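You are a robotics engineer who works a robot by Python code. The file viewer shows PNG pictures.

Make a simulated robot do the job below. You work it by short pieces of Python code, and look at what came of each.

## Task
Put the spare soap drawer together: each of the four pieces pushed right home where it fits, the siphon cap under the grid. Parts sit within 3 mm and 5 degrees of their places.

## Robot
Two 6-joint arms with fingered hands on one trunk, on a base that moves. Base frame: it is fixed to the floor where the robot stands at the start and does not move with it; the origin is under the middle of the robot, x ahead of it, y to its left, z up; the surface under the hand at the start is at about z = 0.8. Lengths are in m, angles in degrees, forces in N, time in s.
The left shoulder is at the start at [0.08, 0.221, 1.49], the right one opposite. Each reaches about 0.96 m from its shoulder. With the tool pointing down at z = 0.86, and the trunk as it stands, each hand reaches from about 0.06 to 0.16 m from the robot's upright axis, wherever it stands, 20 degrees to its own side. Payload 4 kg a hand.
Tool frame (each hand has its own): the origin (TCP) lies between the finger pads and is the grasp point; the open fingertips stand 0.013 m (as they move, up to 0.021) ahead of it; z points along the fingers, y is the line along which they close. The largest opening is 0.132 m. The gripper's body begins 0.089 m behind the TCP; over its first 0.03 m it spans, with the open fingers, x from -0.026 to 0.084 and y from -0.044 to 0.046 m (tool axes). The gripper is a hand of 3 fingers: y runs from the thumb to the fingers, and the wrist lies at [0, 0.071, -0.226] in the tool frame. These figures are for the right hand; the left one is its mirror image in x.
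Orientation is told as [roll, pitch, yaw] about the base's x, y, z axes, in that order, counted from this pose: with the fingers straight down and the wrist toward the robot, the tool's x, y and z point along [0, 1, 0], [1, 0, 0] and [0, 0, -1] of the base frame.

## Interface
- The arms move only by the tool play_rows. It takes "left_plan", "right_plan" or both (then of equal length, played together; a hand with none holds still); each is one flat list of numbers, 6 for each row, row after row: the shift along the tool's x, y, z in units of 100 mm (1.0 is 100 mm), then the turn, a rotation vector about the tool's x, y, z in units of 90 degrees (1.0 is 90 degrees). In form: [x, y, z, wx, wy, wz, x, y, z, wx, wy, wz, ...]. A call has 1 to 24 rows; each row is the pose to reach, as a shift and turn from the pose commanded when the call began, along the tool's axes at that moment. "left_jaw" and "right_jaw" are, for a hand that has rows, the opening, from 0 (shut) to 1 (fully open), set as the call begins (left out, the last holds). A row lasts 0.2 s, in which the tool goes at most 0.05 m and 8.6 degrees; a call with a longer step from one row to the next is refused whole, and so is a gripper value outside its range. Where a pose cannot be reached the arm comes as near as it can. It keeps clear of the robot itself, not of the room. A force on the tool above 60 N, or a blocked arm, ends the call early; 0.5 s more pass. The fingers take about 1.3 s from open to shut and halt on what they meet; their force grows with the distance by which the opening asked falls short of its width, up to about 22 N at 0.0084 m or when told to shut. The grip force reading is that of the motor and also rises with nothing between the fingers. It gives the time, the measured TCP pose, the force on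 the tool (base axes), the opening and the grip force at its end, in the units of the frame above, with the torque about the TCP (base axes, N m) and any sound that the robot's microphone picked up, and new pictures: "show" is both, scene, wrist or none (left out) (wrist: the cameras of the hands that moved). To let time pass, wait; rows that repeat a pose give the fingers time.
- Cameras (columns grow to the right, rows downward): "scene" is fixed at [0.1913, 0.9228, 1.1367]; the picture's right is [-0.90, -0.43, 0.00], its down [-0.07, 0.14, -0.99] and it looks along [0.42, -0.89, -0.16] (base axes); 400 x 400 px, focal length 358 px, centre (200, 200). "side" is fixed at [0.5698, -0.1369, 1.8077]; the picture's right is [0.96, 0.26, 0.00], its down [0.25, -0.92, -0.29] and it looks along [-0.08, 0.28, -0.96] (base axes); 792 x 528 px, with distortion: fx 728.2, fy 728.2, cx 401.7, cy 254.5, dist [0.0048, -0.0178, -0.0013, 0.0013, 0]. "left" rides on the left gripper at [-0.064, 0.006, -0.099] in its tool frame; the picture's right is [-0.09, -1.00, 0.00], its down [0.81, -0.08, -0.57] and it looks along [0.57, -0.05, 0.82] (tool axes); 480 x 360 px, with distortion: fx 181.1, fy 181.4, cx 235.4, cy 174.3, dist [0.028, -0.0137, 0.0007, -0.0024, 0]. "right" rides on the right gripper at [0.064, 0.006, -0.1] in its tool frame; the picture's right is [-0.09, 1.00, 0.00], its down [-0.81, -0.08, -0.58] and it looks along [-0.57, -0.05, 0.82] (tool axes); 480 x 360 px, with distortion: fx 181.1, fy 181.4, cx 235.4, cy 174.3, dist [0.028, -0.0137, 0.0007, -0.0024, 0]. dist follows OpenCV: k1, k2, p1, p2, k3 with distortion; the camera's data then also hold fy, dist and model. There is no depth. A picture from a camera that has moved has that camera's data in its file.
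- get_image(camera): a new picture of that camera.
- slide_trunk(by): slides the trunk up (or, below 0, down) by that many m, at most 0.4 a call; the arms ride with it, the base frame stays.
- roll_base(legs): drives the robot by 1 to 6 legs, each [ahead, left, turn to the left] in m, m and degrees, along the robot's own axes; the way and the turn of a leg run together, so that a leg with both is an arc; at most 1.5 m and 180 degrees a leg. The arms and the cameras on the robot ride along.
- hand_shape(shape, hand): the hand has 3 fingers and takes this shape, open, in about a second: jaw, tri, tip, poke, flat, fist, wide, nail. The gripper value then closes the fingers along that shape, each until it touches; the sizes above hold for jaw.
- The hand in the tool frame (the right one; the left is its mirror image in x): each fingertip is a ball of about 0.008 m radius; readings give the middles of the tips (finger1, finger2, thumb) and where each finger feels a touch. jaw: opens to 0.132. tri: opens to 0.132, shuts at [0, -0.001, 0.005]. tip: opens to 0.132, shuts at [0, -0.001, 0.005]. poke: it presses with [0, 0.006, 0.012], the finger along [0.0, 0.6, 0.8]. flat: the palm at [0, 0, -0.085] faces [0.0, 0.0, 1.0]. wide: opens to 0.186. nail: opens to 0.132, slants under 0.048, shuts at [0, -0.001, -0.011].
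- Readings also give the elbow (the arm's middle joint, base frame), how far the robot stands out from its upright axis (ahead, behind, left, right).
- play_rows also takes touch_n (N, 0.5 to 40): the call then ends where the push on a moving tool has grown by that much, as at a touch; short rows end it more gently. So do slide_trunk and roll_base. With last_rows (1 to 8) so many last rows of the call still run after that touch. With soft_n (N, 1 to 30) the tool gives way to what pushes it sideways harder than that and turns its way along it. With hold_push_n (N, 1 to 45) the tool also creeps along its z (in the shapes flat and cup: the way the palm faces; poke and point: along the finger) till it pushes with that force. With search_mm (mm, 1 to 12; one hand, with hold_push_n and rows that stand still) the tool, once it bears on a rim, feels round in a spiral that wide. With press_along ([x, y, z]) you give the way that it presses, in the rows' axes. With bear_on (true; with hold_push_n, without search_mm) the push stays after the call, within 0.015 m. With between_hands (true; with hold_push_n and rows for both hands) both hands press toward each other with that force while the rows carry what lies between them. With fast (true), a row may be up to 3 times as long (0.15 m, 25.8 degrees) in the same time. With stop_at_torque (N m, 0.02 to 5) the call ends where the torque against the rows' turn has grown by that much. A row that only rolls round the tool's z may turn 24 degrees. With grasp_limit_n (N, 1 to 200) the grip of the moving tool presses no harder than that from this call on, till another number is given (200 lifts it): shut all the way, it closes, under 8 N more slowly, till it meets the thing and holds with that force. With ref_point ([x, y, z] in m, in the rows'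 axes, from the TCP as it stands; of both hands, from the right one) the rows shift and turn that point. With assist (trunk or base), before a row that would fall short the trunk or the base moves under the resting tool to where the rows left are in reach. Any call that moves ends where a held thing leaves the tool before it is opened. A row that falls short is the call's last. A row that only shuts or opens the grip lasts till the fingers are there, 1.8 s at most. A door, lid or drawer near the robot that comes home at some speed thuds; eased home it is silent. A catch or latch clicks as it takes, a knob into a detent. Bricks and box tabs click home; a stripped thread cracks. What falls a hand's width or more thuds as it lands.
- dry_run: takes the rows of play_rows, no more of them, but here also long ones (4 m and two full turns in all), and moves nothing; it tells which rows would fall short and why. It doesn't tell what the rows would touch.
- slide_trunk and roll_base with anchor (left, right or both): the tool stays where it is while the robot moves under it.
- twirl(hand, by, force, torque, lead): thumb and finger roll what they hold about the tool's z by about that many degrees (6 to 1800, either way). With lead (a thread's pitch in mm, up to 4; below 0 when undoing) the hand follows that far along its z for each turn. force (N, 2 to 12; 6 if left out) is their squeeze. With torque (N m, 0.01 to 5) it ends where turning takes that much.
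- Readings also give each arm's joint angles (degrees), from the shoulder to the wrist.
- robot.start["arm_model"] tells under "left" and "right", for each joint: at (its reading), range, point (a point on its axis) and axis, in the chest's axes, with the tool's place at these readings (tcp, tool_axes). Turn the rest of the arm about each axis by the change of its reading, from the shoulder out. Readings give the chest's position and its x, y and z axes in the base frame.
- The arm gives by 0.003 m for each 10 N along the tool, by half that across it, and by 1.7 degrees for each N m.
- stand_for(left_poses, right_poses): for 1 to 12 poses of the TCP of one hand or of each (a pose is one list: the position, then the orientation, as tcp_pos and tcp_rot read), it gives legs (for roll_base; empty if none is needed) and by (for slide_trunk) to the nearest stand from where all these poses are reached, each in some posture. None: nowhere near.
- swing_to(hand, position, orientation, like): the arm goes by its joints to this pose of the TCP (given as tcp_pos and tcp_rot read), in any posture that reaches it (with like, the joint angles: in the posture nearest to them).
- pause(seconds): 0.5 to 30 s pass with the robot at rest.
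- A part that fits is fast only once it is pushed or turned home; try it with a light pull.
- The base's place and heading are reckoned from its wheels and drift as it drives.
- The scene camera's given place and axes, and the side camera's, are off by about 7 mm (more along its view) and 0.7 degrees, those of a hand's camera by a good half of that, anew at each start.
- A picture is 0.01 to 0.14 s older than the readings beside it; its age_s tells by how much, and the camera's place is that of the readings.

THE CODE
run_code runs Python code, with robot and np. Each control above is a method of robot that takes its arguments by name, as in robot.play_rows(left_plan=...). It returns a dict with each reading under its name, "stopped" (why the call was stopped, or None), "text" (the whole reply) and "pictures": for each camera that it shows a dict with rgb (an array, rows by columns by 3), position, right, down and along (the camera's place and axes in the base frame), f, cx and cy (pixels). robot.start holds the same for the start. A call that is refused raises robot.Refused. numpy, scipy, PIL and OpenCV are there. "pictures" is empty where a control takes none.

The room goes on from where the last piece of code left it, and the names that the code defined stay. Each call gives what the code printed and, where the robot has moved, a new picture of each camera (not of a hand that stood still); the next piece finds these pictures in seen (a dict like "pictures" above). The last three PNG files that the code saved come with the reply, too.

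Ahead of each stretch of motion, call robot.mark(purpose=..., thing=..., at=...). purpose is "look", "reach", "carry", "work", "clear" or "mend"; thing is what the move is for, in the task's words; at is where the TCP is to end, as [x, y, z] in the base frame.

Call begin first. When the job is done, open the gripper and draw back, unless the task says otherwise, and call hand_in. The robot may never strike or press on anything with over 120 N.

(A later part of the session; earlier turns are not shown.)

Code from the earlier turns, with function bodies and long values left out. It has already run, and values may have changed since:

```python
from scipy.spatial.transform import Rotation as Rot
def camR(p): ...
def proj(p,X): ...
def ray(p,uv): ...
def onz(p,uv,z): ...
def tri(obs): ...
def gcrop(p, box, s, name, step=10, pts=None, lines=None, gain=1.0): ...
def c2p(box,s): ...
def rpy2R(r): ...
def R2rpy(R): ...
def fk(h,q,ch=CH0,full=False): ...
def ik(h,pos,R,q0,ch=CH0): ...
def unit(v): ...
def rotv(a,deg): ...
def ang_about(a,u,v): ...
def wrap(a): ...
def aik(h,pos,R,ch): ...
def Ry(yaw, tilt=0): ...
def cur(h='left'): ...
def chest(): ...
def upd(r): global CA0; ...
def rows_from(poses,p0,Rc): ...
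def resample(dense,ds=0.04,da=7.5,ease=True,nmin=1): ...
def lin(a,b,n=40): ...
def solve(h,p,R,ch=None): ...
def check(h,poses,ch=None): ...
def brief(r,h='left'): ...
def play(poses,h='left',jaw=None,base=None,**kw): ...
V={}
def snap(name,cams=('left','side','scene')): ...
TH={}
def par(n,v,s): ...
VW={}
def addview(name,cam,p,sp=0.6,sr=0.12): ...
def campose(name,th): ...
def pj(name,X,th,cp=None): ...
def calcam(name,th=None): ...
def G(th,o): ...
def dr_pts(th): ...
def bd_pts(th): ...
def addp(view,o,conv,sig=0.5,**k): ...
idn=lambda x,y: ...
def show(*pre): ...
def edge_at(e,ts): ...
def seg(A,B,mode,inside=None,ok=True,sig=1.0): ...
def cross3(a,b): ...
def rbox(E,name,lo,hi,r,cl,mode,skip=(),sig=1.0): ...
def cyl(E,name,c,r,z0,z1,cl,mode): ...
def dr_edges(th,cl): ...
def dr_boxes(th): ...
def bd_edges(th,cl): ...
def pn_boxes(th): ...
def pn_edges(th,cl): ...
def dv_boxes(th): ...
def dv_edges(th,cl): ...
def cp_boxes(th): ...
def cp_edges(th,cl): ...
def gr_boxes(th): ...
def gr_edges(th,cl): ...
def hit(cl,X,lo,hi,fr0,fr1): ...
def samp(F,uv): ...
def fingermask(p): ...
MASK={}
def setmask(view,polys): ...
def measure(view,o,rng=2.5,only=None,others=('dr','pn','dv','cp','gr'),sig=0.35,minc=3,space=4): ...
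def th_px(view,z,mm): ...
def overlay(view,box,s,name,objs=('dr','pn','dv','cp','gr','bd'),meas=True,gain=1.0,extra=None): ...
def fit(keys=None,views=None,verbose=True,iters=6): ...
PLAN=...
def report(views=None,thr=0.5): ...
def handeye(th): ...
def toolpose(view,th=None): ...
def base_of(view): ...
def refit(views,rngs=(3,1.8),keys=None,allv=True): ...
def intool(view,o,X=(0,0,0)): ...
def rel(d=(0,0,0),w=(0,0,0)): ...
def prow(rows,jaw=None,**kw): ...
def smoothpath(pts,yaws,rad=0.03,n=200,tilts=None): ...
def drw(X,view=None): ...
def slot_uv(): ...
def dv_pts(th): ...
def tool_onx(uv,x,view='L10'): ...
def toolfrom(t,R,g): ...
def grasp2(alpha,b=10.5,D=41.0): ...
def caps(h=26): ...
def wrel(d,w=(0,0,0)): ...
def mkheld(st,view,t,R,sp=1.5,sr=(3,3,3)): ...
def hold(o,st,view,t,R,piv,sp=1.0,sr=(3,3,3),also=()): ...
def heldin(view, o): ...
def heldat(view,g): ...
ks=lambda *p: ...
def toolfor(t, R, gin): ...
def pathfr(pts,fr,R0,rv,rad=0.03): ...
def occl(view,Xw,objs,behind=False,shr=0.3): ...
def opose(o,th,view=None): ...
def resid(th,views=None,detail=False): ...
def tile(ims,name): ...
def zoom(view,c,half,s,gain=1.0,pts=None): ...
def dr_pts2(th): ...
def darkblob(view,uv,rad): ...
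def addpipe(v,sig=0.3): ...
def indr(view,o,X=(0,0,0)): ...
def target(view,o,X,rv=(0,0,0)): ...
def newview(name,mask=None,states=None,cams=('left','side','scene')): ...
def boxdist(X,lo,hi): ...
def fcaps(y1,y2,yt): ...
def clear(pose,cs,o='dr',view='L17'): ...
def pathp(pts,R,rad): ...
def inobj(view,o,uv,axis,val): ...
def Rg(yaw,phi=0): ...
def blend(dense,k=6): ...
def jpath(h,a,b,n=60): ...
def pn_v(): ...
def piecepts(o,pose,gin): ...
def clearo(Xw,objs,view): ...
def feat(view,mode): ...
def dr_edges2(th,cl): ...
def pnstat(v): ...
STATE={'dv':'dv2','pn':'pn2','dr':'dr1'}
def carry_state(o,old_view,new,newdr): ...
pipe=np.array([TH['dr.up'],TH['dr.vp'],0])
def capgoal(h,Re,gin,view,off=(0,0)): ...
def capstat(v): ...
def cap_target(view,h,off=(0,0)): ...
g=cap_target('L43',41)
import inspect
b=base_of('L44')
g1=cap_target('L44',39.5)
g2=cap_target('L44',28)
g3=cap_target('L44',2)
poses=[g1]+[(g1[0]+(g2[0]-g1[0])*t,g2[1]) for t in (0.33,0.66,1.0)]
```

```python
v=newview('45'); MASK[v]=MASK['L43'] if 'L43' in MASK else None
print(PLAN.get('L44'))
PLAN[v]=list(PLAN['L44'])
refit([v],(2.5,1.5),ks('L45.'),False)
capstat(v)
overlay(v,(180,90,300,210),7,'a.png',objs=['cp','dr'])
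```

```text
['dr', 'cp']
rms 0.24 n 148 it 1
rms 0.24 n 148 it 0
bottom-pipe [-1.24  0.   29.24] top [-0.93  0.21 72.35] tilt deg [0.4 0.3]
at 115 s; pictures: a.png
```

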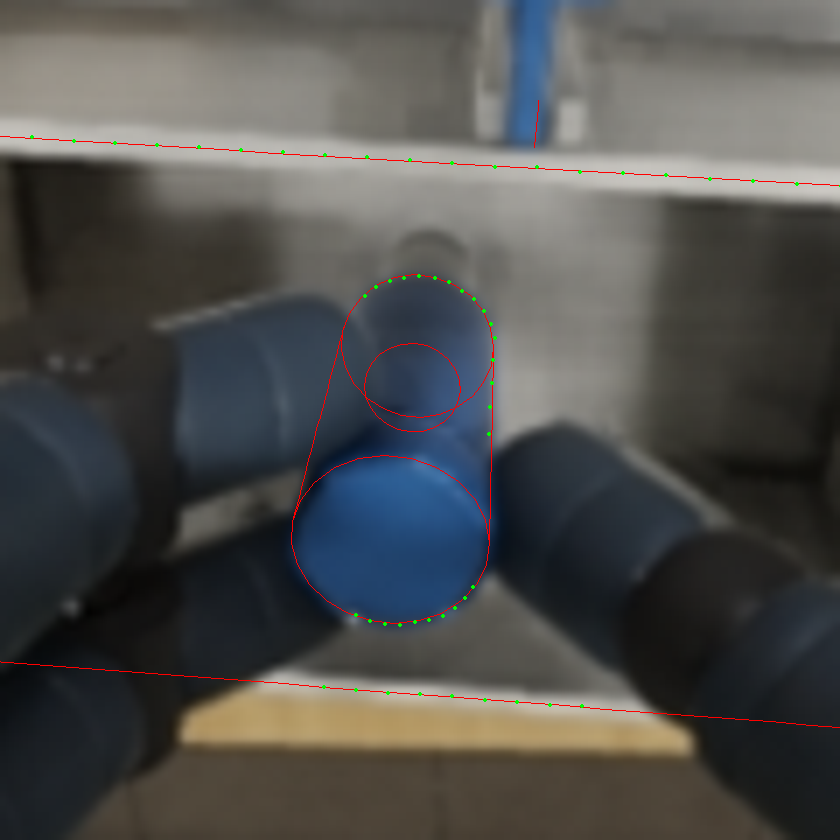

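```python
b=base_of('L45'); g1=cap_target('L45',23,(-0.5,0)); g3=cap_target('L45',0,(-0.5,0))
print(g1[0]-b[0],g3[0]-b[0])
poses=[g1]+[(g1[0]+(g3[0]-g1[0])*t,g3[1]) for t in np.linspace(0,1,7)[1:]]
t=robot.dry_run(left_plan=rows_from(poses,*b))['text']; print(t[:300])
if 'every row' in t:
    r=play(poses,base=b,touch_n=4.0)
```

```text
[ 0.0004 -0.0002 -0.0062] [ 0.0004 -0.0002 -0.0292]
every row is in reach
left fingertips at the last pose, as now bent (base frame): [[0.794, 0.185, 0.837], [0.818, 0.181, 0.837], [0.81, 0.209, 0.836]]
t 117.6 pos [0.8089, 0.1965, 0.8443] rot [-0.2, -4.5, -98.7] F [-0.1, 0.1, 1.1] M [0.04, 0.0, 0.01] gap 0.0119 grip 5.9 
 q [0.6, 51.4, 0.0, 36.7, -35.3, -82.9, -96.6] chest [0.0652, -0.0852, 1.3314] stopped stopped in row 7 (left hand): the force on the tool changed by as much as was asked; the commanded pose now lies on the row's line, as far along as the tool got
  > left_fingertips: [[-0.0107, 0.0118, 0.004], [0.0114, 0.0116, 0.0043], [-0.0001, -0.0129, 0.0039]]
  > left_touch: [[-0.0068, 0.0095, 0.0028], [0.007, 0.0085, 0.0029], [0.0004, -0.007, 0.0029]]
  > left joints allow a turn about the tool's z of: [60.0, -10.0]
  > stops so far: 1
  > stopped in row 7 (left hand): the force on the tool changed by as much as was asked; the commanded pose now lies on the row's line, as far along as the tool got
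at 118 s; pictures: scene, left, side
```

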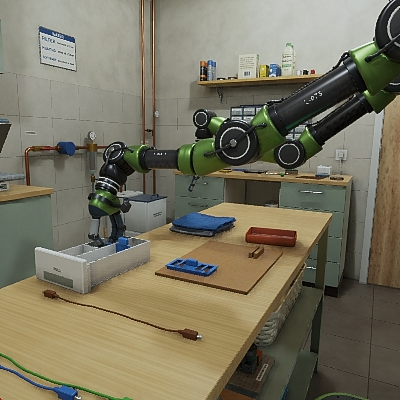

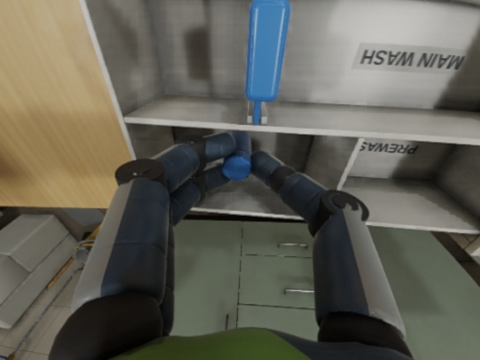

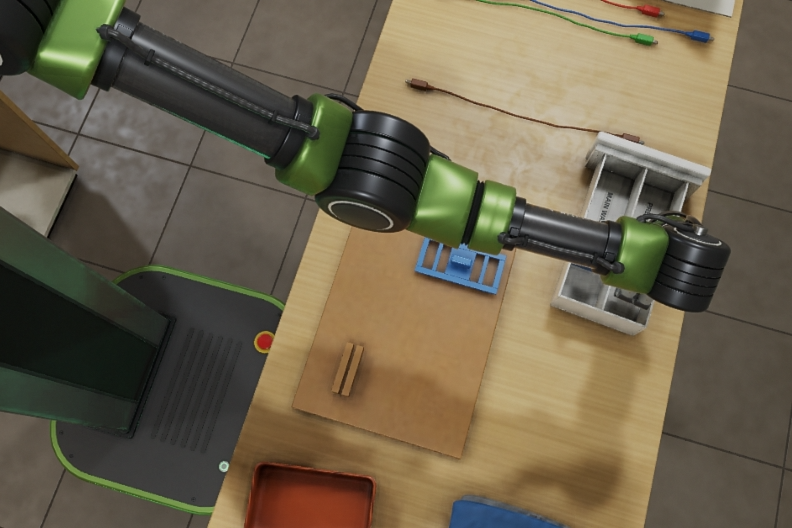

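```python
print(r['text'])
v=newview('46'); MASK[v]=MASK['L43']
STATE['cp']='cpA'
PLAN[v]=['dr']
refit([v],(2.5,1.5),ks('L46.'),False)
capstat(v)
overlay(v,(180,90,300,210),7,'a.png',objs=['cp','dr'])
```

```text
time_s: 117.6
left_tcp_pos: [0.8089, 0.1965, 0.8443]
left_tcp_rot: [-0.2, -4.5, -98.7]
left_wrist_force: [-0.1, 0.1, 1.1]
left_moment: [0.04, 0.0, 0.01]
left_finger_gap: 0.0119
left_gripper_force: 5.9
left_shape: tip
left_fingertips: [[-0.0107, 0.0118, 0.004], [0.0114, 0.0116, 0.0043], [-0.0001, -0.0129, 0.0039]]
left_touch: [[-0.0068, 0.0095, 0.0028], [0.007, 0.0085, 0.0029], [0.0004, -0.007, 0.0029]]
left_joint angles: [0.6, 51.4, 0.0, 36.7, -35.3, -82.9, -96.6]
left_elbow: [0.457, 0.1402, 1.1259]
right_tcp_pos: [0.8662, -0.3041, 0.9936]
right_tcp_rot: [-0.2, -44.9, 0.0]
right_wrist_force: [0.2, 0.5, -0.4]
right_moment: [-0.01, 0.0, -0.01]
right_finger_gap: 0.1318
right_gripper_force: 0.0
right_shape: jaw
right_fingertips: [[0.0121, 0.0738, 0.0054], [-0.0124, 0.074, 0.0051], [-0.0002, -0.0747, 0.0043]]
right_joint angles: [-0.2, 44.4, 0.0, 71.8, -0.1, -111.2, 0.3]
right_elbow: [0.4305, -0.3052, 1.0895]
left joints allow a turn about the tool's z of: [60.0, -10.0]
trunk travel left (down, up): [-0.584, 0.256]
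robot x, y, heading: [0.0604, -0.0833, 0.2]
stands out: [0.874, 0.29, 0.343, 0.293]
chest position: [0.0652, -0.0852, 1.3314]
chest axes: [[1.0, 0.002, -0.0039], [-0.002, 1.0, 0.0001], [0.0039, -0.0001, 1.0]]
stops so far: 1
stopped in row 7 (left hand): the force on the tool changed by as much as was asked; the commanded pose now lies on the row's line, as far along as the tool got
rms 0.18 n 116 it 1
rms 0.17 n 113 it 0
bottom-pipe [-0.22  0.02  2.58] top [-0.19 -0.   45.69] tilt deg [ 0. -0.]
at 118 s; pictures: a.png
```

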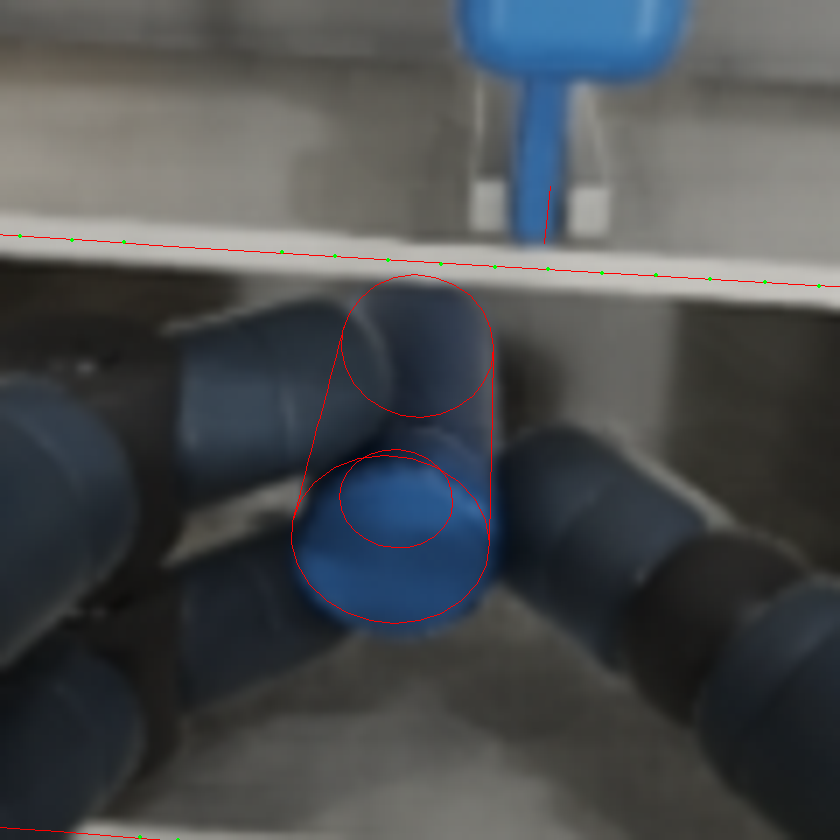

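```python
print([ (k,round(TH[k],2)) for k in TH if k.startswith('cp')])
a=gcrop('L45',(200,110,280,200),8) if False else None
import PIL.Image as I
ims=[I.fromarray(V[n]['left']['rgb']).crop((195,110,285,200)).resize((630,630),I.BICUBIC) for n in('45','46')]
o=I.new('RGB',(1260,630)); o.paste(ims[0],(0,0)); o.paste(ims[1],(630,0)); o=o.point(lambda x:255*(x/255)**0.6); o.save('a.png')
```

```text
[('cp.x', 621.04), ('cp.y', 25.61), ('cp.a', -0.0), ('cp.r', 9.08), ('cp.H', 43.12), ('cpA.cx', 0.82), ('cpA.cy', -8.84), ('cpA.cz', 122.65), ('cpA.r0', 1.53), ('cpA.r1', -1.45), ('cpA.r2', 0.0)]
at 118 s; pictures: a.png
```

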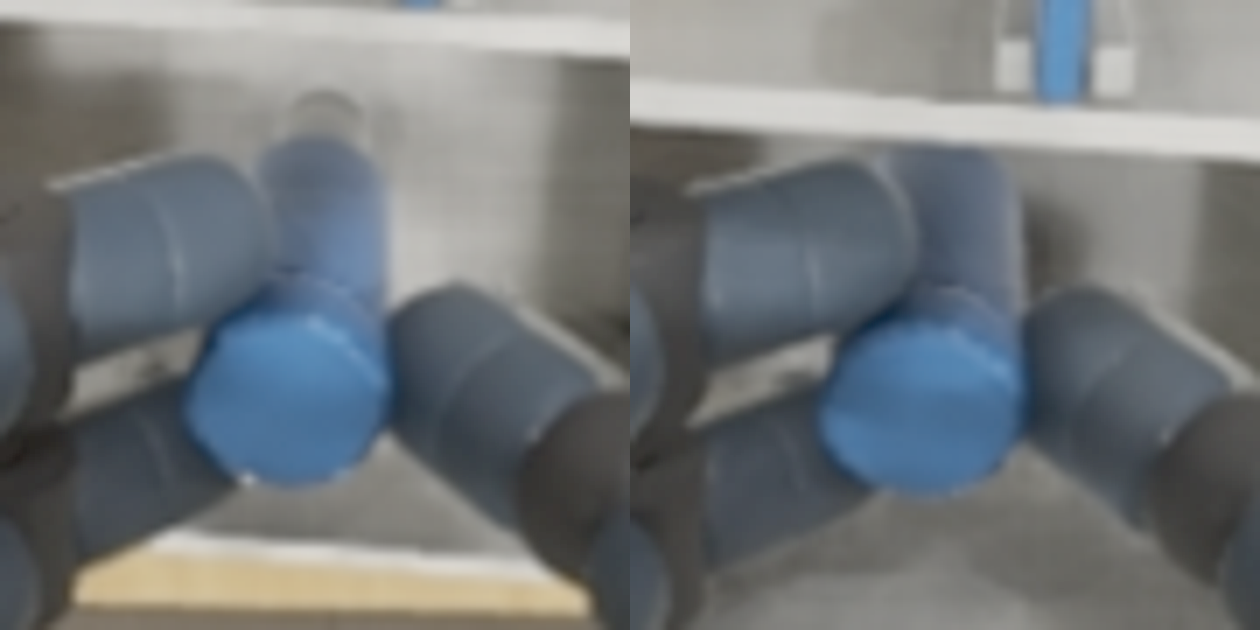

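```python
robot.mark(purpose='work',thing='siphon cap',at=[0.809,0.1965,0.841])
rows=[wrel((0,0,0))]*2+[wrel((0,0,-d)) for d in (1,2,3,4,5,6,7)]
t=robot.dry_run(left_plan=[x for r_ in rows for x in r_])['text']; print(t[:200])
if 'every row' in t: r=prow(rows,jaw=0,grasp_limit_n=14,touch_n=10)
```

```text
every row is in reach
left fingertips at the last pose, as now bent (base frame): [[0.795, 0.186, 0.834], [0.818, 0.182, 0.834], [0.81, 0.208, 0.832]]
t 119.9 pos [0.8099, 0.1965, 0.841] rot [-0.1, -4.5, -98.8] F [-1.6, -0.2, 10.6] M [0.0, 0.06, -0.01] gap 0.0104 grip 13.9 
 q [0.6, 52.0, 0.0, 35.1, -35.4, -81.9, -96.0] chest [0.0638, -0.086, 1.3313] stopped None
  > left_fingertips: [[-0.0107, 0.0118, 0.004], [0.0114, 0.0116, 0.0043], [-0.0002, -0.0121, 0.0031]]
  > left_touch: [[-0.0088, 0.0083, 0.004], [0.0068, 0.0094, 0.0031], [0.0001, -0.0062, 0.0026]]
  > left joints allow a turn about the tool's z of: [60.0, -10.0]
  > stops so far: 1
at 120 s; pictures: scene, side
```

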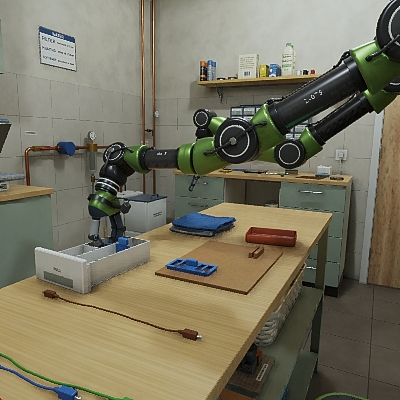

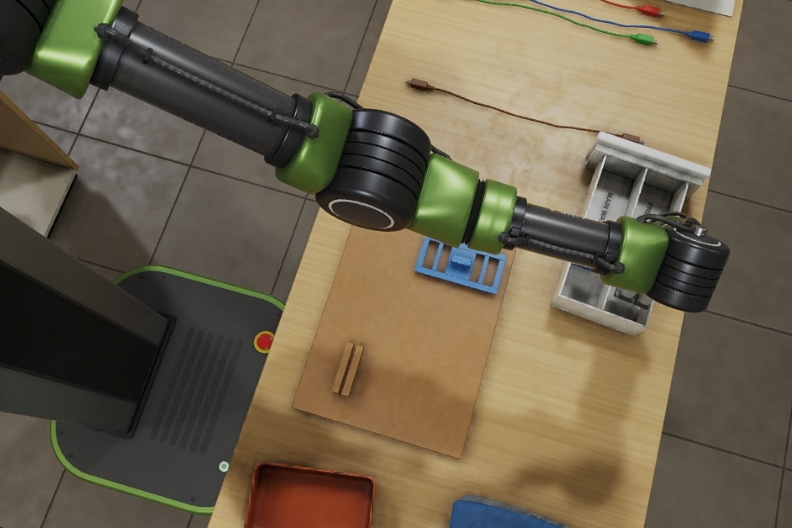

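```python
v=newview('47'); MASK[v]=MASK['L43']
PLAN[v]=['dr']
refit([v],(2.5,1.5),ks('L47.'),False)
capstat(v)
import PIL.Image as I
ims=[I.fromarray(V[n]['left']['rgb']).crop((195,110,285,200)).resize((630,630),I.BICUBIC) for n in('46','47')]
o=I.new('RGB',(1260,630)); o.paste(ims[0],(0,0)); o.paste(ims[1],(630,0)); o=o.point(lambda x:255*(x/255)**0.6); o.save('a.png')
```

```text
rms 0.17 n 114 it 1
rms 0.14 n 110 it 0
bottom-pipe [0.35 0.51 0.74] top [ 0.26  0.44 43.86] tilt deg [-0.1 -0.1]
at 120 s; pictures: a.png
```

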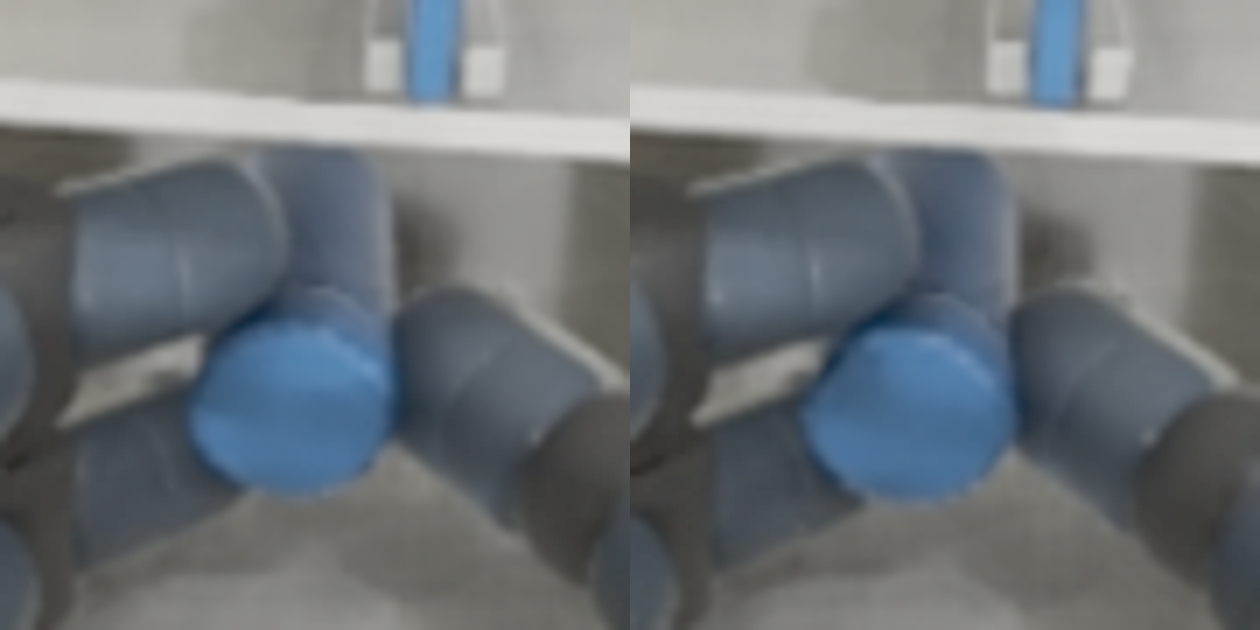

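```python
def capfit(v,st):
    VW[v]['states']['cp']='cpA'
    t,R=opose('cp',TH,v); hold('cp',st,v,t+np.array([0,0,1.5]),R,(0,0,TH['cp.H']),sp=1.5,sr=(1,1,1))
    PLAN[v]=['dr','cp']; refit([v],(2.5,1.5,1.2),ks(st+'.'),False); capstat(v)
    x1,_=indr(v,'cp',(0,0,TH['cp.H'])); pos,_=campose(v,TH); t,R=opose('dr',TH,v); c=R.T@(pos-t); d=(x1-c)/np.linalg.norm(x1-c)
    s=(pipe[0]-x1[0])/d[0]; print(' on pipe axis: top h',(x1+s*d).round(2),'bottom',round((x1+s*d)[2]-TH['cp.H'],2),'ray',d.round(2))
capfit('L46','cpB'); capfit('L47','cpC')
overlay('L47',(195,110,285,200),9,'a.png',objs=['cp','dr'])
print([(k,round(TH[k],2)) for k in TH if k.startswith('dr.') or k.startswith('dv')])
```

```text
rms 0.24 n 141 it 1
rms 0.21 n 138 it 1
rms 0.2 n 135 it 0
bottom-pipe [-0.16 -0.33  4.03] top [-0.03  0.2  47.14] tilt deg [0.2 0.7]
 on pipe axis: top h [ 30.6  -56.35  47.1 ] bottom 3.99 ray [ 0.55 -0.04 -0.84]
rms 0.25 n 136 it 1
rms 0.28 n 134 it 1
rms 0.28 n 132 it 1
bottom-pipe [ 0.51 -0.58  3.01] top [ 0.78 -0.23 46.12] tilt deg [0.4 0.5]
 on pipe axis: top h [ 30.6  -56.7   47.29] bottom 4.17 ray [ 0.55 -0.05 -0.83]
[('dr.x', 785.25), ('dr.y', 251.19), ('dr.a', -5.62), ('dr.W', 123.95), ('dr.L', 232.98), ('dr.H', 55.88), ('dr.t', 2.96), ('dr.um', -0.01), ('dr.vc', 4.99), ('dr.e', 7.0), ('dr.tf', 2.77), ('dr.up', 30.6), ('dr.vp', -56.55), ('dr.hp', 37.68), ('dr.vr', -45.96), ('dr.fl', 2.5), ('dv.x', 463.41), ('dv.y', -24.94), ('dv.a', -91.1), ('dv.W', 55.94), ('dv.T', 2.37), ('dv.H', 56.15), ('dv.Lt', 27.27), ('dv.Tt', 11.06), ('dv.Ht', 73.72), ('dv.r', 1.96), ('dv1.x', 466.53), ('dv1.y', -254.79), ('dv1.z', 805.77), ('dv1.a', -7.35), ('dv1.tx', -84.52), ('dv1.ty', 0.06), ('dvA.cx', 4.24), ('dvA.cy', -14.95), ('dvA.cz', 120.63), ('dvA.r0', 3.71), ('dvA.r1', 0.93), ('dvA.r2',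 0.22), ('dvB.cx', 5.05), ('dvB.cy', -16.72), ('dvB.cz', 120.46), ('dvB.r0', -2.18), ('dvB.r1', 0.05), ('dvB.r2', -0.63), ('dr.g', 3.55), ('dr.rd', 2.05), ('dr.hr', 52.58), ('dv2.x', 750.8), ('dv2.y', 208.13), ('dv2.z', 802.88), ('dv2.a', -5.41), ('dv2.tx', -0.32), ('dv2.ty', -0.6), ('dv3.x', 750.47), ('dv3.y', 208.45), ('dv3.z', 802.5), ('dv3.a', -5.47), ('dv3.tx', -0.01), ('dv3.ty', -0.74)]
at 120 s; pictures: a.png
```

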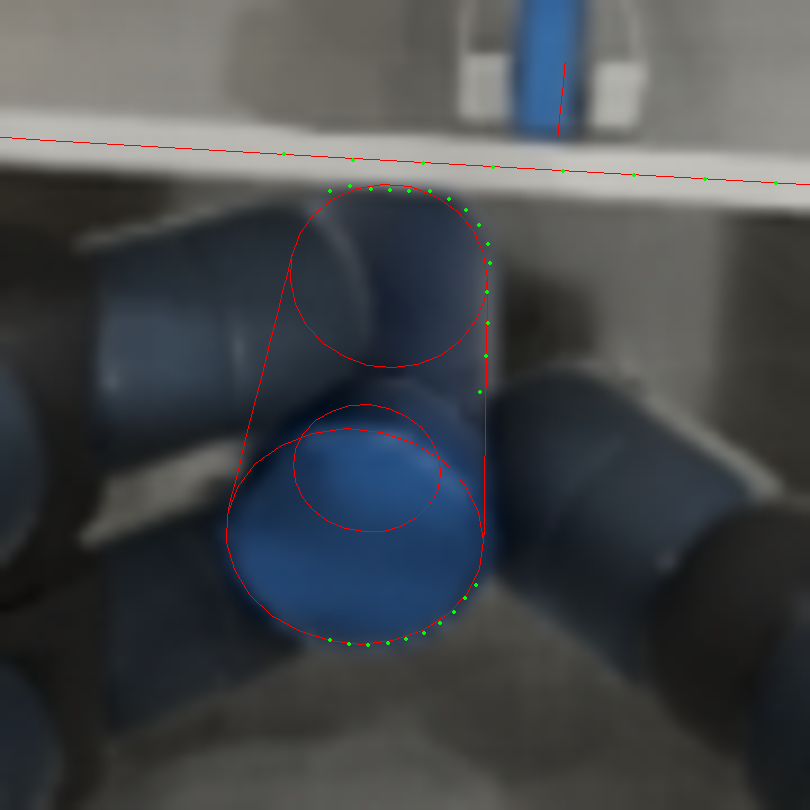

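```python
rows=[wrel((0,0,0))]+[wrel((0,0,-d)) for d in (1,2,3,4,4,4)]
t=robot.dry_run(left_plan=[x for r_ in rows for x in r_])['text']; print(t[:200])
if 'every row' in t: r=prow(rows,jaw=0,grasp_limit_n=22,touch_n=8)
```

```text
every row is in reach
left fingertips at the last pose, as now bent (base frame): [[0.795, 0.186, 0.83], [0.818, 0.182, 0.83], [0.81, 0.208, 0.829]]
t 121.4 pos [0.8087, 0.1964, 0.8403] rot [0.1, -4.3, -98.8] F [-3.6, 2.9, 13.2] M [-0.02, 0.05, 0.05] gap 0.012 grip 22.7 
 q [0.6, 52.2, 0.0, 34.1, -35.6, -81.3, -95.5] chest [0.0639, -0.0849, 1.3321] stopped None
  > left_mean force: [-3.3, 2.7, 13.11]
  > left_fingertips: [[-0.0107, 0.0118, 0.004], [0.0122, 0.0102, 0.004], [0.0, -0.0105, 0.0012]]
  > left_touch: [[-0.0073, 0.0082, 0.0041], [0.0077, 0.0076, 0.0029], [-0.0001, -0.0053, 0.0007]]
  > left joints allow a turn about the tool's z of: [70.0, -10.0]
  > heard: snap
  > stops so far: 1
at 121 s; pictures: scene, side
```

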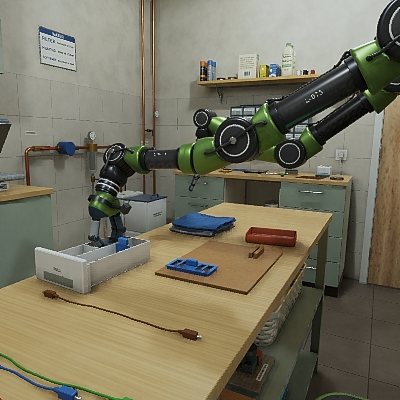

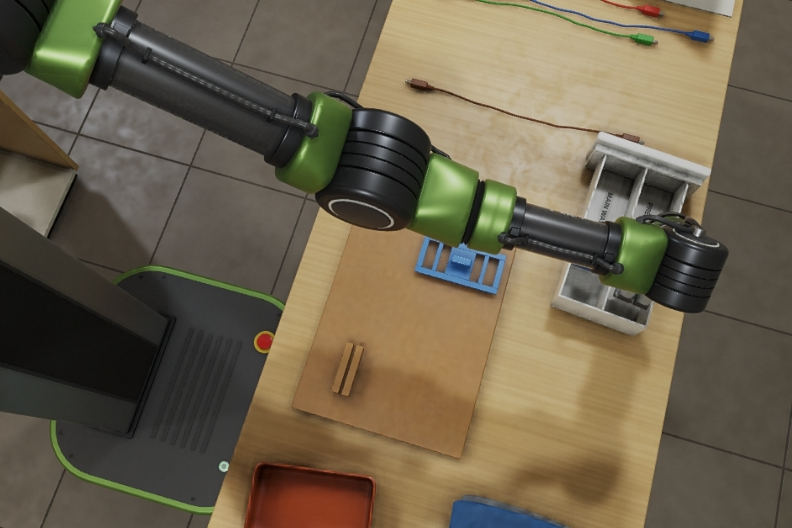

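```python
v=newview('48'); MASK[v]=MASK['L43']
PLAN[v]=['dr']
refit([v],(2.5,1.5),ks('L48.'),False)
capfit('L48','cpD')
overlay('L48',(195,110,285,200),9,'a.png',objs=['cp','dr'])
print(TH.get('z0'),[k for k in TH if '.' not in k])
```

```text
rms 0.21 n 112 it 1
rms 0.17 n 104 it 0
rms 0.22 n 122 it 1
rms 0.2 n 118 it 1
rms 0.2 n 115 it 0
bottom-pipe [ 1.28 -0.05  1.1 ] top [ 1.06 -0.2  44.22] tilt deg [-0.3 -0.2]
 on pipe axis: top h [ 30.6  -56.65  45.79] bottom 2.67 ray [ 0.56 -0.05 -0.83]
801.863015908023 ['z0']
at 121 s; pictures: a.png
```

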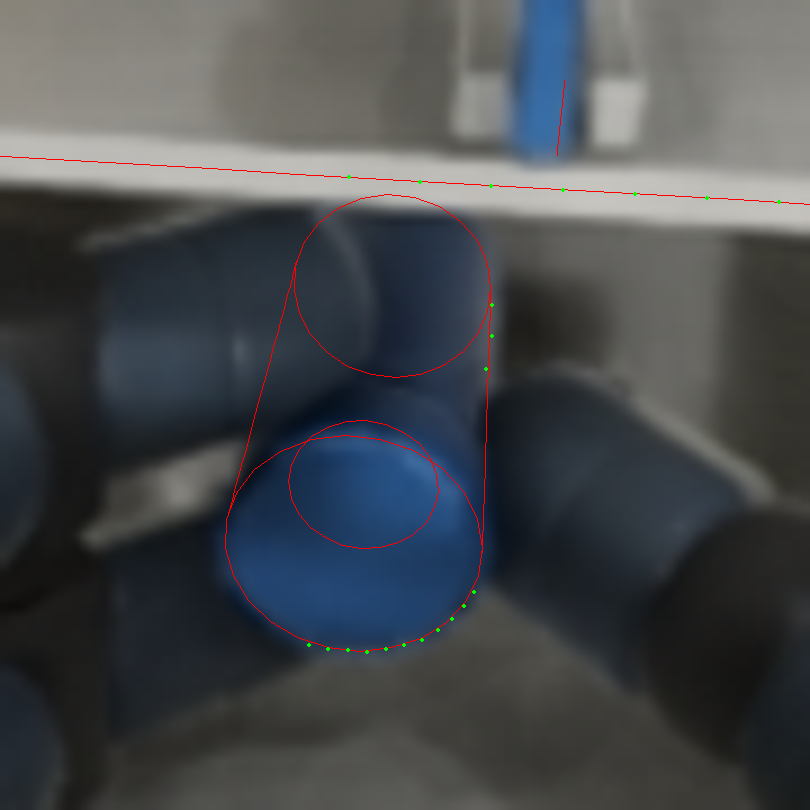

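```python
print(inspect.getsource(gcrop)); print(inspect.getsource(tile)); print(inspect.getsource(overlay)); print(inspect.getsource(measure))
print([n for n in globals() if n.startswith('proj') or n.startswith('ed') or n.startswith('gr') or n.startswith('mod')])
for v in PLAN:
    if 'gr' in PLAN[v] and VW[v]['cam']=='left':
        pos,R=campose(v,TH); print(v,pos.round(0),np.linalg.norm(pos-[574,163,825]).round(0))
print(list(VW['L48'].keys()))
```

```text
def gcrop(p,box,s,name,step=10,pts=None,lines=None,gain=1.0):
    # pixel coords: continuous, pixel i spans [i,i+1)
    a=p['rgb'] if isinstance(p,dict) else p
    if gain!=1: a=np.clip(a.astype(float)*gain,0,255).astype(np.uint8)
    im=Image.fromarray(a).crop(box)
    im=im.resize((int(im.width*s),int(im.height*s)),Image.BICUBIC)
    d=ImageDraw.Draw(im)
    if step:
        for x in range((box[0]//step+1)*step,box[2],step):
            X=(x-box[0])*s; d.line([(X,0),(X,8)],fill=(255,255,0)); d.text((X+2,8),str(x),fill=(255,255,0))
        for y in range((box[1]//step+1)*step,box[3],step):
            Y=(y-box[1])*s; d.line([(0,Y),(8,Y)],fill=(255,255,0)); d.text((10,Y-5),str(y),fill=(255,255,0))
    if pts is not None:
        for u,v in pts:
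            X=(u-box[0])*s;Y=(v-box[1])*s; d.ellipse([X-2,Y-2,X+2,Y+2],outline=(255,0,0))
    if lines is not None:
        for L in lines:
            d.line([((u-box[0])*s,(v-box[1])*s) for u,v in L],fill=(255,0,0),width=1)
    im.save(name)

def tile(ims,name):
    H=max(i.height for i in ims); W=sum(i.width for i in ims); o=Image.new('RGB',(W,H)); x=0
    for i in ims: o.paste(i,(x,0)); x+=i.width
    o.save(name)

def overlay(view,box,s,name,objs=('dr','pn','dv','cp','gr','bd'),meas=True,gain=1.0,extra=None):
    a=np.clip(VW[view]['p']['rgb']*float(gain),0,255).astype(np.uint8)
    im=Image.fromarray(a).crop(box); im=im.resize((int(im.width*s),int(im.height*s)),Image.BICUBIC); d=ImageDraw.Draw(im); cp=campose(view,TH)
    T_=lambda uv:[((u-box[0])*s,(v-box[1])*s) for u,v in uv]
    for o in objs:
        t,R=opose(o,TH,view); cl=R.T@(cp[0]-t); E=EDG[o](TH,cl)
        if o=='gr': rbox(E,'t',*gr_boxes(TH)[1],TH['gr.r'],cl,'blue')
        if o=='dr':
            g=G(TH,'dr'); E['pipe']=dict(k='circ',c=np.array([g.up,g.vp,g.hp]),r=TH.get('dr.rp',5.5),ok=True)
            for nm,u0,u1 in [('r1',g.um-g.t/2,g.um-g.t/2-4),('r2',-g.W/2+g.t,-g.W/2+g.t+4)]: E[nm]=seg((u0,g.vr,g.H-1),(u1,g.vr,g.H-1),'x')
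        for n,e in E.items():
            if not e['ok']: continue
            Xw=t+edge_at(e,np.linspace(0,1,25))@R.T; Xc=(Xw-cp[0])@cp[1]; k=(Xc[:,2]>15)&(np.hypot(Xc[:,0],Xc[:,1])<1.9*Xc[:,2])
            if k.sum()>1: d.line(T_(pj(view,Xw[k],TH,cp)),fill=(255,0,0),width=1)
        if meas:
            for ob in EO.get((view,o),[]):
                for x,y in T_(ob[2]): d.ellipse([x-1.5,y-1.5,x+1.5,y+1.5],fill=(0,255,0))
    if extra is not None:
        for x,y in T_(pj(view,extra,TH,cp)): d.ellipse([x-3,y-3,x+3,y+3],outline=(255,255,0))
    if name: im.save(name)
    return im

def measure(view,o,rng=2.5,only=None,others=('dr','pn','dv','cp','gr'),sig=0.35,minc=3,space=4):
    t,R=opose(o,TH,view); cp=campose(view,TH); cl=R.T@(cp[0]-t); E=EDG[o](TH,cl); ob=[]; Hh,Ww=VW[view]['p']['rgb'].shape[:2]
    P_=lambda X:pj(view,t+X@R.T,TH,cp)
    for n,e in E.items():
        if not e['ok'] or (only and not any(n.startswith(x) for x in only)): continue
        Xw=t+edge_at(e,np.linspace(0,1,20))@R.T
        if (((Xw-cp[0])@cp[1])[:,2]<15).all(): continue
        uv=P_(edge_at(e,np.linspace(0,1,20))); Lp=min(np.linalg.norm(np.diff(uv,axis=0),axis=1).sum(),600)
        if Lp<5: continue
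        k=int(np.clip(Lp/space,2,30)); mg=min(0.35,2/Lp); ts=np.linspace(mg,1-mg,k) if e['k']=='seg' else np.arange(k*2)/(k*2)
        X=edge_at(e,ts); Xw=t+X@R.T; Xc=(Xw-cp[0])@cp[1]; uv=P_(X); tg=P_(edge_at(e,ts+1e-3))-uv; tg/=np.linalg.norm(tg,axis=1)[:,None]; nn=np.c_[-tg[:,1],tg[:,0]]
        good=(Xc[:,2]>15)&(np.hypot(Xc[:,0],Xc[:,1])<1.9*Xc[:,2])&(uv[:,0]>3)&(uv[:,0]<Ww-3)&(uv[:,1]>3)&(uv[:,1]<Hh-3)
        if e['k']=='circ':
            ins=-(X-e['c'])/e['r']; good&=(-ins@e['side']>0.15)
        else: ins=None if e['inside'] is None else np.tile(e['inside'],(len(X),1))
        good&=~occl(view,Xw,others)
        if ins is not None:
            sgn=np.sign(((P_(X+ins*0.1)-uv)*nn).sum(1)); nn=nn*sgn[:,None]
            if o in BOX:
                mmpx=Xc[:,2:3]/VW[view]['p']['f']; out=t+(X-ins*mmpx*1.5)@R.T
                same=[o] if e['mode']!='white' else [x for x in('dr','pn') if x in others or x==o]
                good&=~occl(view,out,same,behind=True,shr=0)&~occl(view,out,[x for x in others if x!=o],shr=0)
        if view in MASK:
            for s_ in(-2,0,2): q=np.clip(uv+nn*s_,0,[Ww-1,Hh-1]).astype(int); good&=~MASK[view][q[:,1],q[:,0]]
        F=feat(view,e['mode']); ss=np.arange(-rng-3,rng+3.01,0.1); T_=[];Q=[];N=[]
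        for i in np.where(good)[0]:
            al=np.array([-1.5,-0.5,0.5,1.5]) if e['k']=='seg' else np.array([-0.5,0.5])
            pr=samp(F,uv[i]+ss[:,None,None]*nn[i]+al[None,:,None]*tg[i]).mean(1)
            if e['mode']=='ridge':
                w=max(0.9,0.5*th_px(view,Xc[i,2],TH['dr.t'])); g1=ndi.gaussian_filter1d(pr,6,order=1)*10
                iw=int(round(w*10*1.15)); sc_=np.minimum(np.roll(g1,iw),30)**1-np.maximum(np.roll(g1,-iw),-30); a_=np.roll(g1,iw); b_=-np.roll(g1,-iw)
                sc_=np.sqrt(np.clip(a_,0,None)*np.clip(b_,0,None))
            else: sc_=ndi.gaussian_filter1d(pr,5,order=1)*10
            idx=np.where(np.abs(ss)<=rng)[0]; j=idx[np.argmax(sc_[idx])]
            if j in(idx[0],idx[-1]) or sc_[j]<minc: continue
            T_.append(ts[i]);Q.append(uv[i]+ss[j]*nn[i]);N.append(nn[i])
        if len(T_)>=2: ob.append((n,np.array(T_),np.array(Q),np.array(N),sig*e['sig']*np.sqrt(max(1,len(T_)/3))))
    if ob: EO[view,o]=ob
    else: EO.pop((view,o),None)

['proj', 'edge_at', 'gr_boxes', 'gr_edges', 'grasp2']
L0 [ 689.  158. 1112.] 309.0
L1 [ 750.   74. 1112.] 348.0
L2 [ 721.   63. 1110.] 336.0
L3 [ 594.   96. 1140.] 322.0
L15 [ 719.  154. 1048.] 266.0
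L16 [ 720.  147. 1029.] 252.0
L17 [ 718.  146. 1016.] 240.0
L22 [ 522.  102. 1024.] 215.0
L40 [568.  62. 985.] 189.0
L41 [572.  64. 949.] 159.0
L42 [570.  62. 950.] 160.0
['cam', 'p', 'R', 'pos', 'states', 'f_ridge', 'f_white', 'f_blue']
at 121 s; pictures: none, as the robot has not moved
```

```python
def around(v,X,half,s,objs=(),meas=False,gam=0.75):
    c=pj(v,np.array([X],float),TH)[0]; box=(int(c[0]-half[0]),int(c[1]-half[1]),int(c[0]+half[0]),int(c[1]+half[1]))
    im=overlay(v,box,s,None,objs=objs,meas=meas); return im.point(lambda x:255*(x/255)**gam)
G0=[574,163,822]
print({v:pj(v,np.array([G0],float),TH)[0].round(0) for v in('L3','L22','L40','L41','L42','S1','C')})
tile([around('L41',G0,(60,80),6),around('L22',G0,(45,60),8)],'a.png')
tile([around('S1',G0,(55,40),7),around('C',G0,(32,20),14)],'b.png')
```

```text
{'L3': array([284.,  25.]), 'L22': array([337., -40.]), 'L40': array([400., -56.]), 'L41': array([434., -78.]), 'L42': array([436., -75.]), 'S1': array([461., 263.]), 'C': array([192., 264.])}
at 121 s; pictures: a.png, b.png
```

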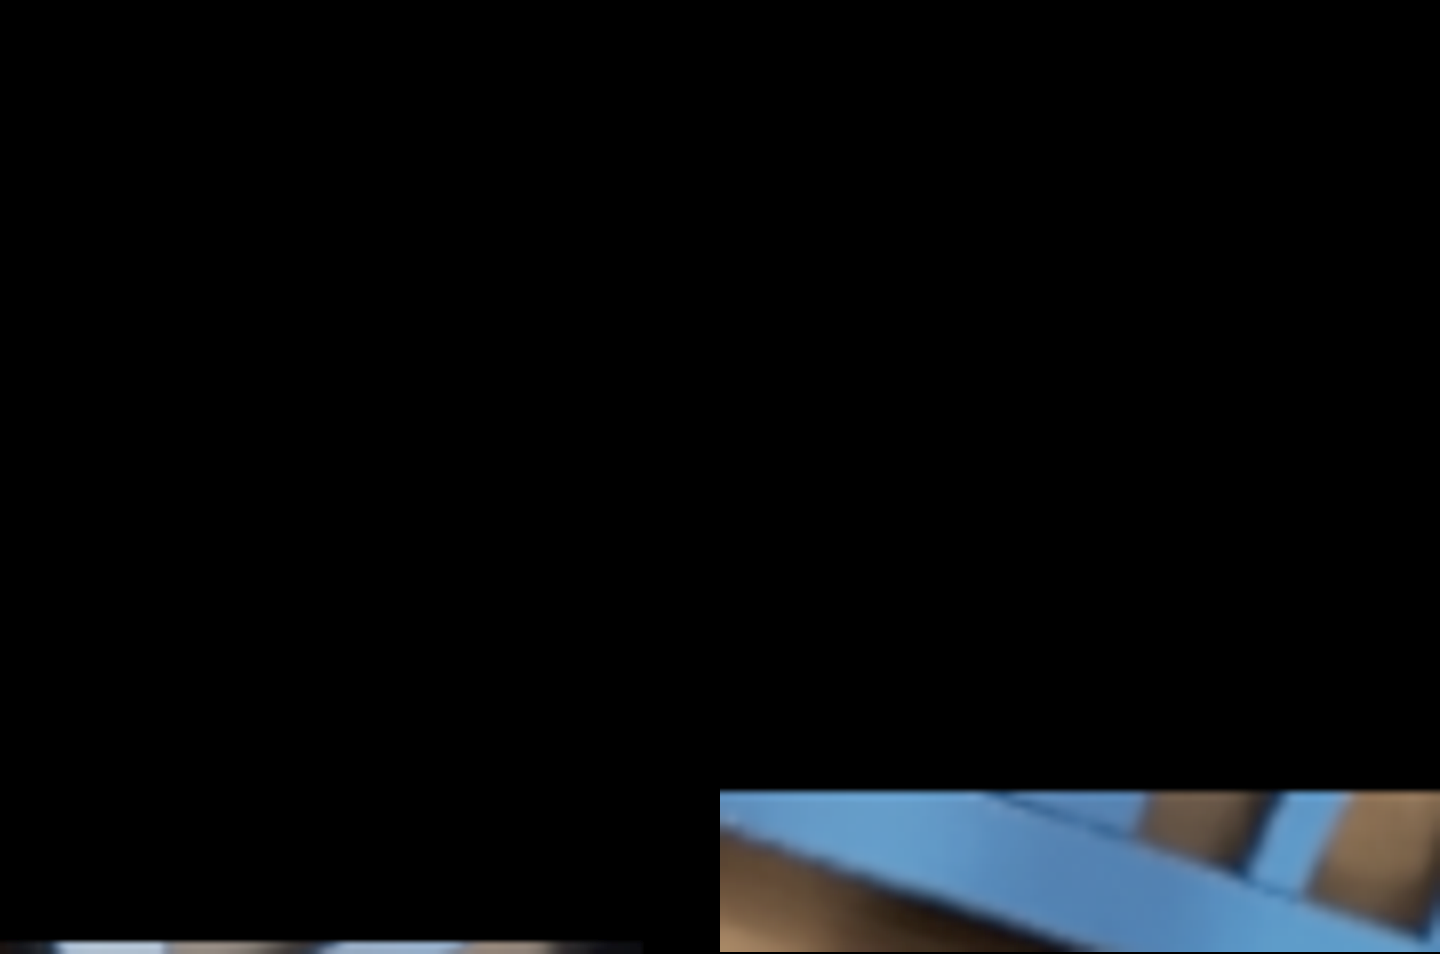

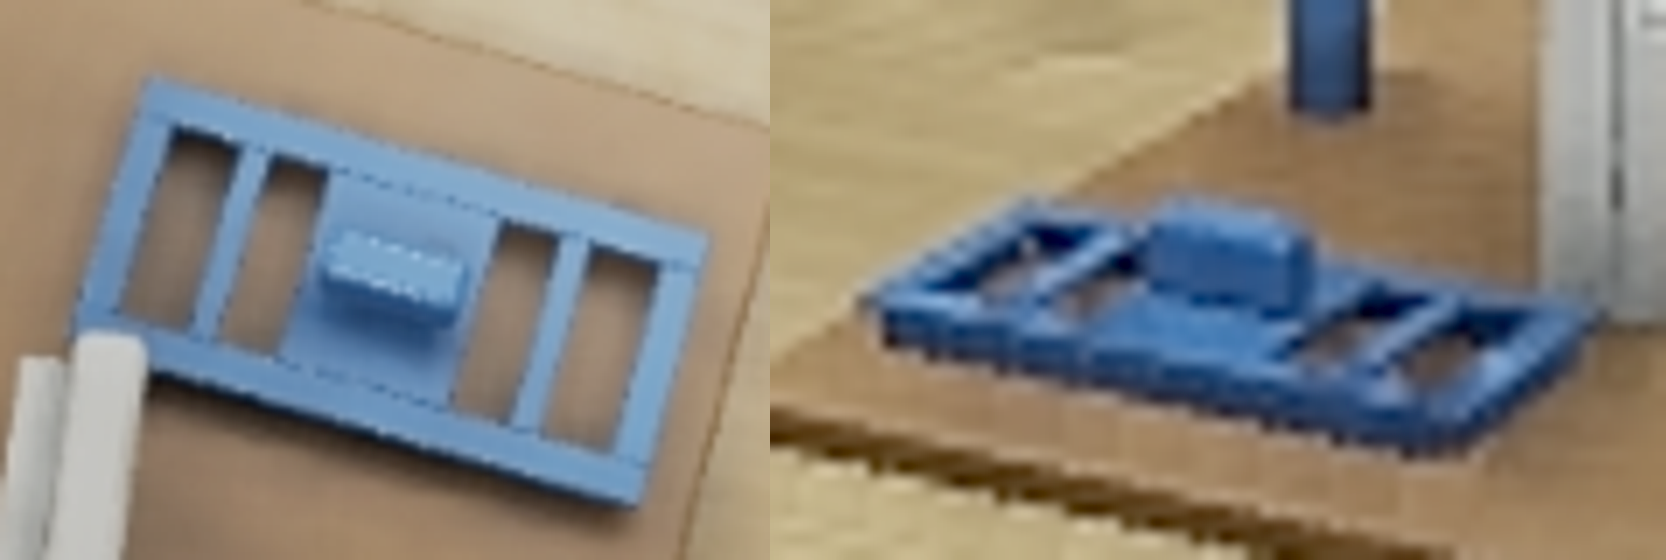

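```python
def grasp3(tilt=0,b=5.5,D=41.0,flip=False):
    # tool pose in the grid frame: thumb and finger2 (tool x=+12) on the tab's ends, ball centres b below the tab top
    Tb=np.array([0,0,4.3]); F=np.array([12.1,0,5.2]); dy=np.sqrt(D*D-12.1**2-0.81); Tb[1]=-dy/2; F[1]=dy/2
    e=unit(F-Tb); n=unit(np.array([0,0,1.])-e*e[2]); Mt=np.c_[e,n,np.cross(e,n)]; a=np.radians(tilt)
    ep=np.array([1.,0,0]); npz=np.array([0,np.sin(a),-np.cos(a)]); Rpt=np.c_[ep,npz,np.cross(ep,npz)]@Mt.T
    return np.array([0,0,TH['gr.Ht']-b])-Rpt@((Tb+F)/2),Rpt
tg,Rg_=opose('gr',TH,'L48'); print(tg,R2rpy(Rg_) if False else '')
td,Rd=opose('dr',TH,'L48')
for tilt in(-6,0,6):
    gp,gR=grasp3(tilt); pick=((tg+Rg_@gp)/1000,Rg_@gR)
    Rpl=Rd@rotv([0,0,1],-90); tpl=td+Rd@np.array([30.6,-55.5,TH['dr.H']-8])
    place=((tpl+Rpl@gp)/1000,Rpl@gR)
    print('tilt',tilt); check('left',[(pick[0]+[0,0,0.08],pick[1]),(pick[0]+[0,0,0.04],pick[1]),pick,(place[0]+[0,0,0.04],place[1]),place])
print(clear(cur(),fcaps(25,25,25),'dr','L48'),clear(base_of('L48'),fcaps(25,25,25),'dr','L48'),clear(base_of('L48'),fcaps(22,22,22),'dr','L48'))
```

```text
[574.3323 163.1978 809.0535] 
tilt -6
[0.572 0.158 0.915] [ -5.  -3. -18.] mg -40 slack 188 [   3.   23.    0.   97.  -21. -155.  -39.]
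[0.572 0.158 0.875] [ -5.  -3. -18.] mg -35 slack 173 [   3.   21.    0.   93.  -17. -150.  -35.]
[0.572 0.158 0.835] [ -5.  -3. -18.] mg -29 slack 155 [   3.   19.    0.   89.  -15. -144.  -32.]
[0.805 0.196 0.916] [  -5.   -3. -113.] mg 28 slack 30 [  -0.   52.    0.   45.  -36.  -87. -116.]
[0.805 0.196 0.876] [  -5.   -3. -113.] mg 34 slack 18 [  -0.   53.    0.   38.  -36.  -81. -112.]
tilt 0
[0.572 0.157 0.914] [  0.  -1. -19.] mg -40 slack 189 [  -0.   23.    0.   97.  -28. -155.  -40.]
[0.572 0.157 0.874] [  0.  -1. -19.] mg -34 slack 173 [  -0.   21.    0.   93.  -23. -149.  -35.]
[0.572 0.157 0.834] [  0.  -1. -19.] mg -29 slack 155 [  -0.   19.    0.   89.  -20. -144.  -31.]
[0.805 0.196 0.915] [   0.   -1. -113.] mg 29 slack 53 [  -0.   46.    0.   56.  -35.  -86. -116.]
[0.805 0.196 0.875] [   0.   -1. -113.] mg 34 slack 41 [  -0.   46.    0.   51.  -36.  -81. -112.]
tilt 6
[0.572 0.157 0.914] [  6.   1. -19.] mg -39 slack 187 [  -3.   23.    0.   97.  -35. -154.  -41.]
[0.572 0.157 0.874] [  6.   1. -19.] mg -34 slack 171 [  -3.   21.    0.   93.  -29. -149.  -34.]
[0.572 0.157 0.834] [  6.   1. -19.] mg -28 slack 153 [  -3.   19.    0.   88.  -25. -143.  -29.]
[0.804 0.196 0.914] [   6.    1. -113.] mg 31 slack 75 [   0.   42.    0.   65.  -35.  -84. -114.]
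[0.804 0.196 0.874] [   6.    1. -113.] mg 36 slack 62 [   0.   41.    0.   60.  -35.  -79. -111.]
[ 3.7  1.8 24.4 10.1  9.  25.  10.8  1.9 10.6] [ 5.4  3.5 24.9  8.4  7.3 24.8 11.1  2.1 10.5] [ 5.5  3.5 24.8  8.2  7.1 25.2 13.3  3.6 10.7]
at 121 s; pictures: none, as the robot has not moved
```

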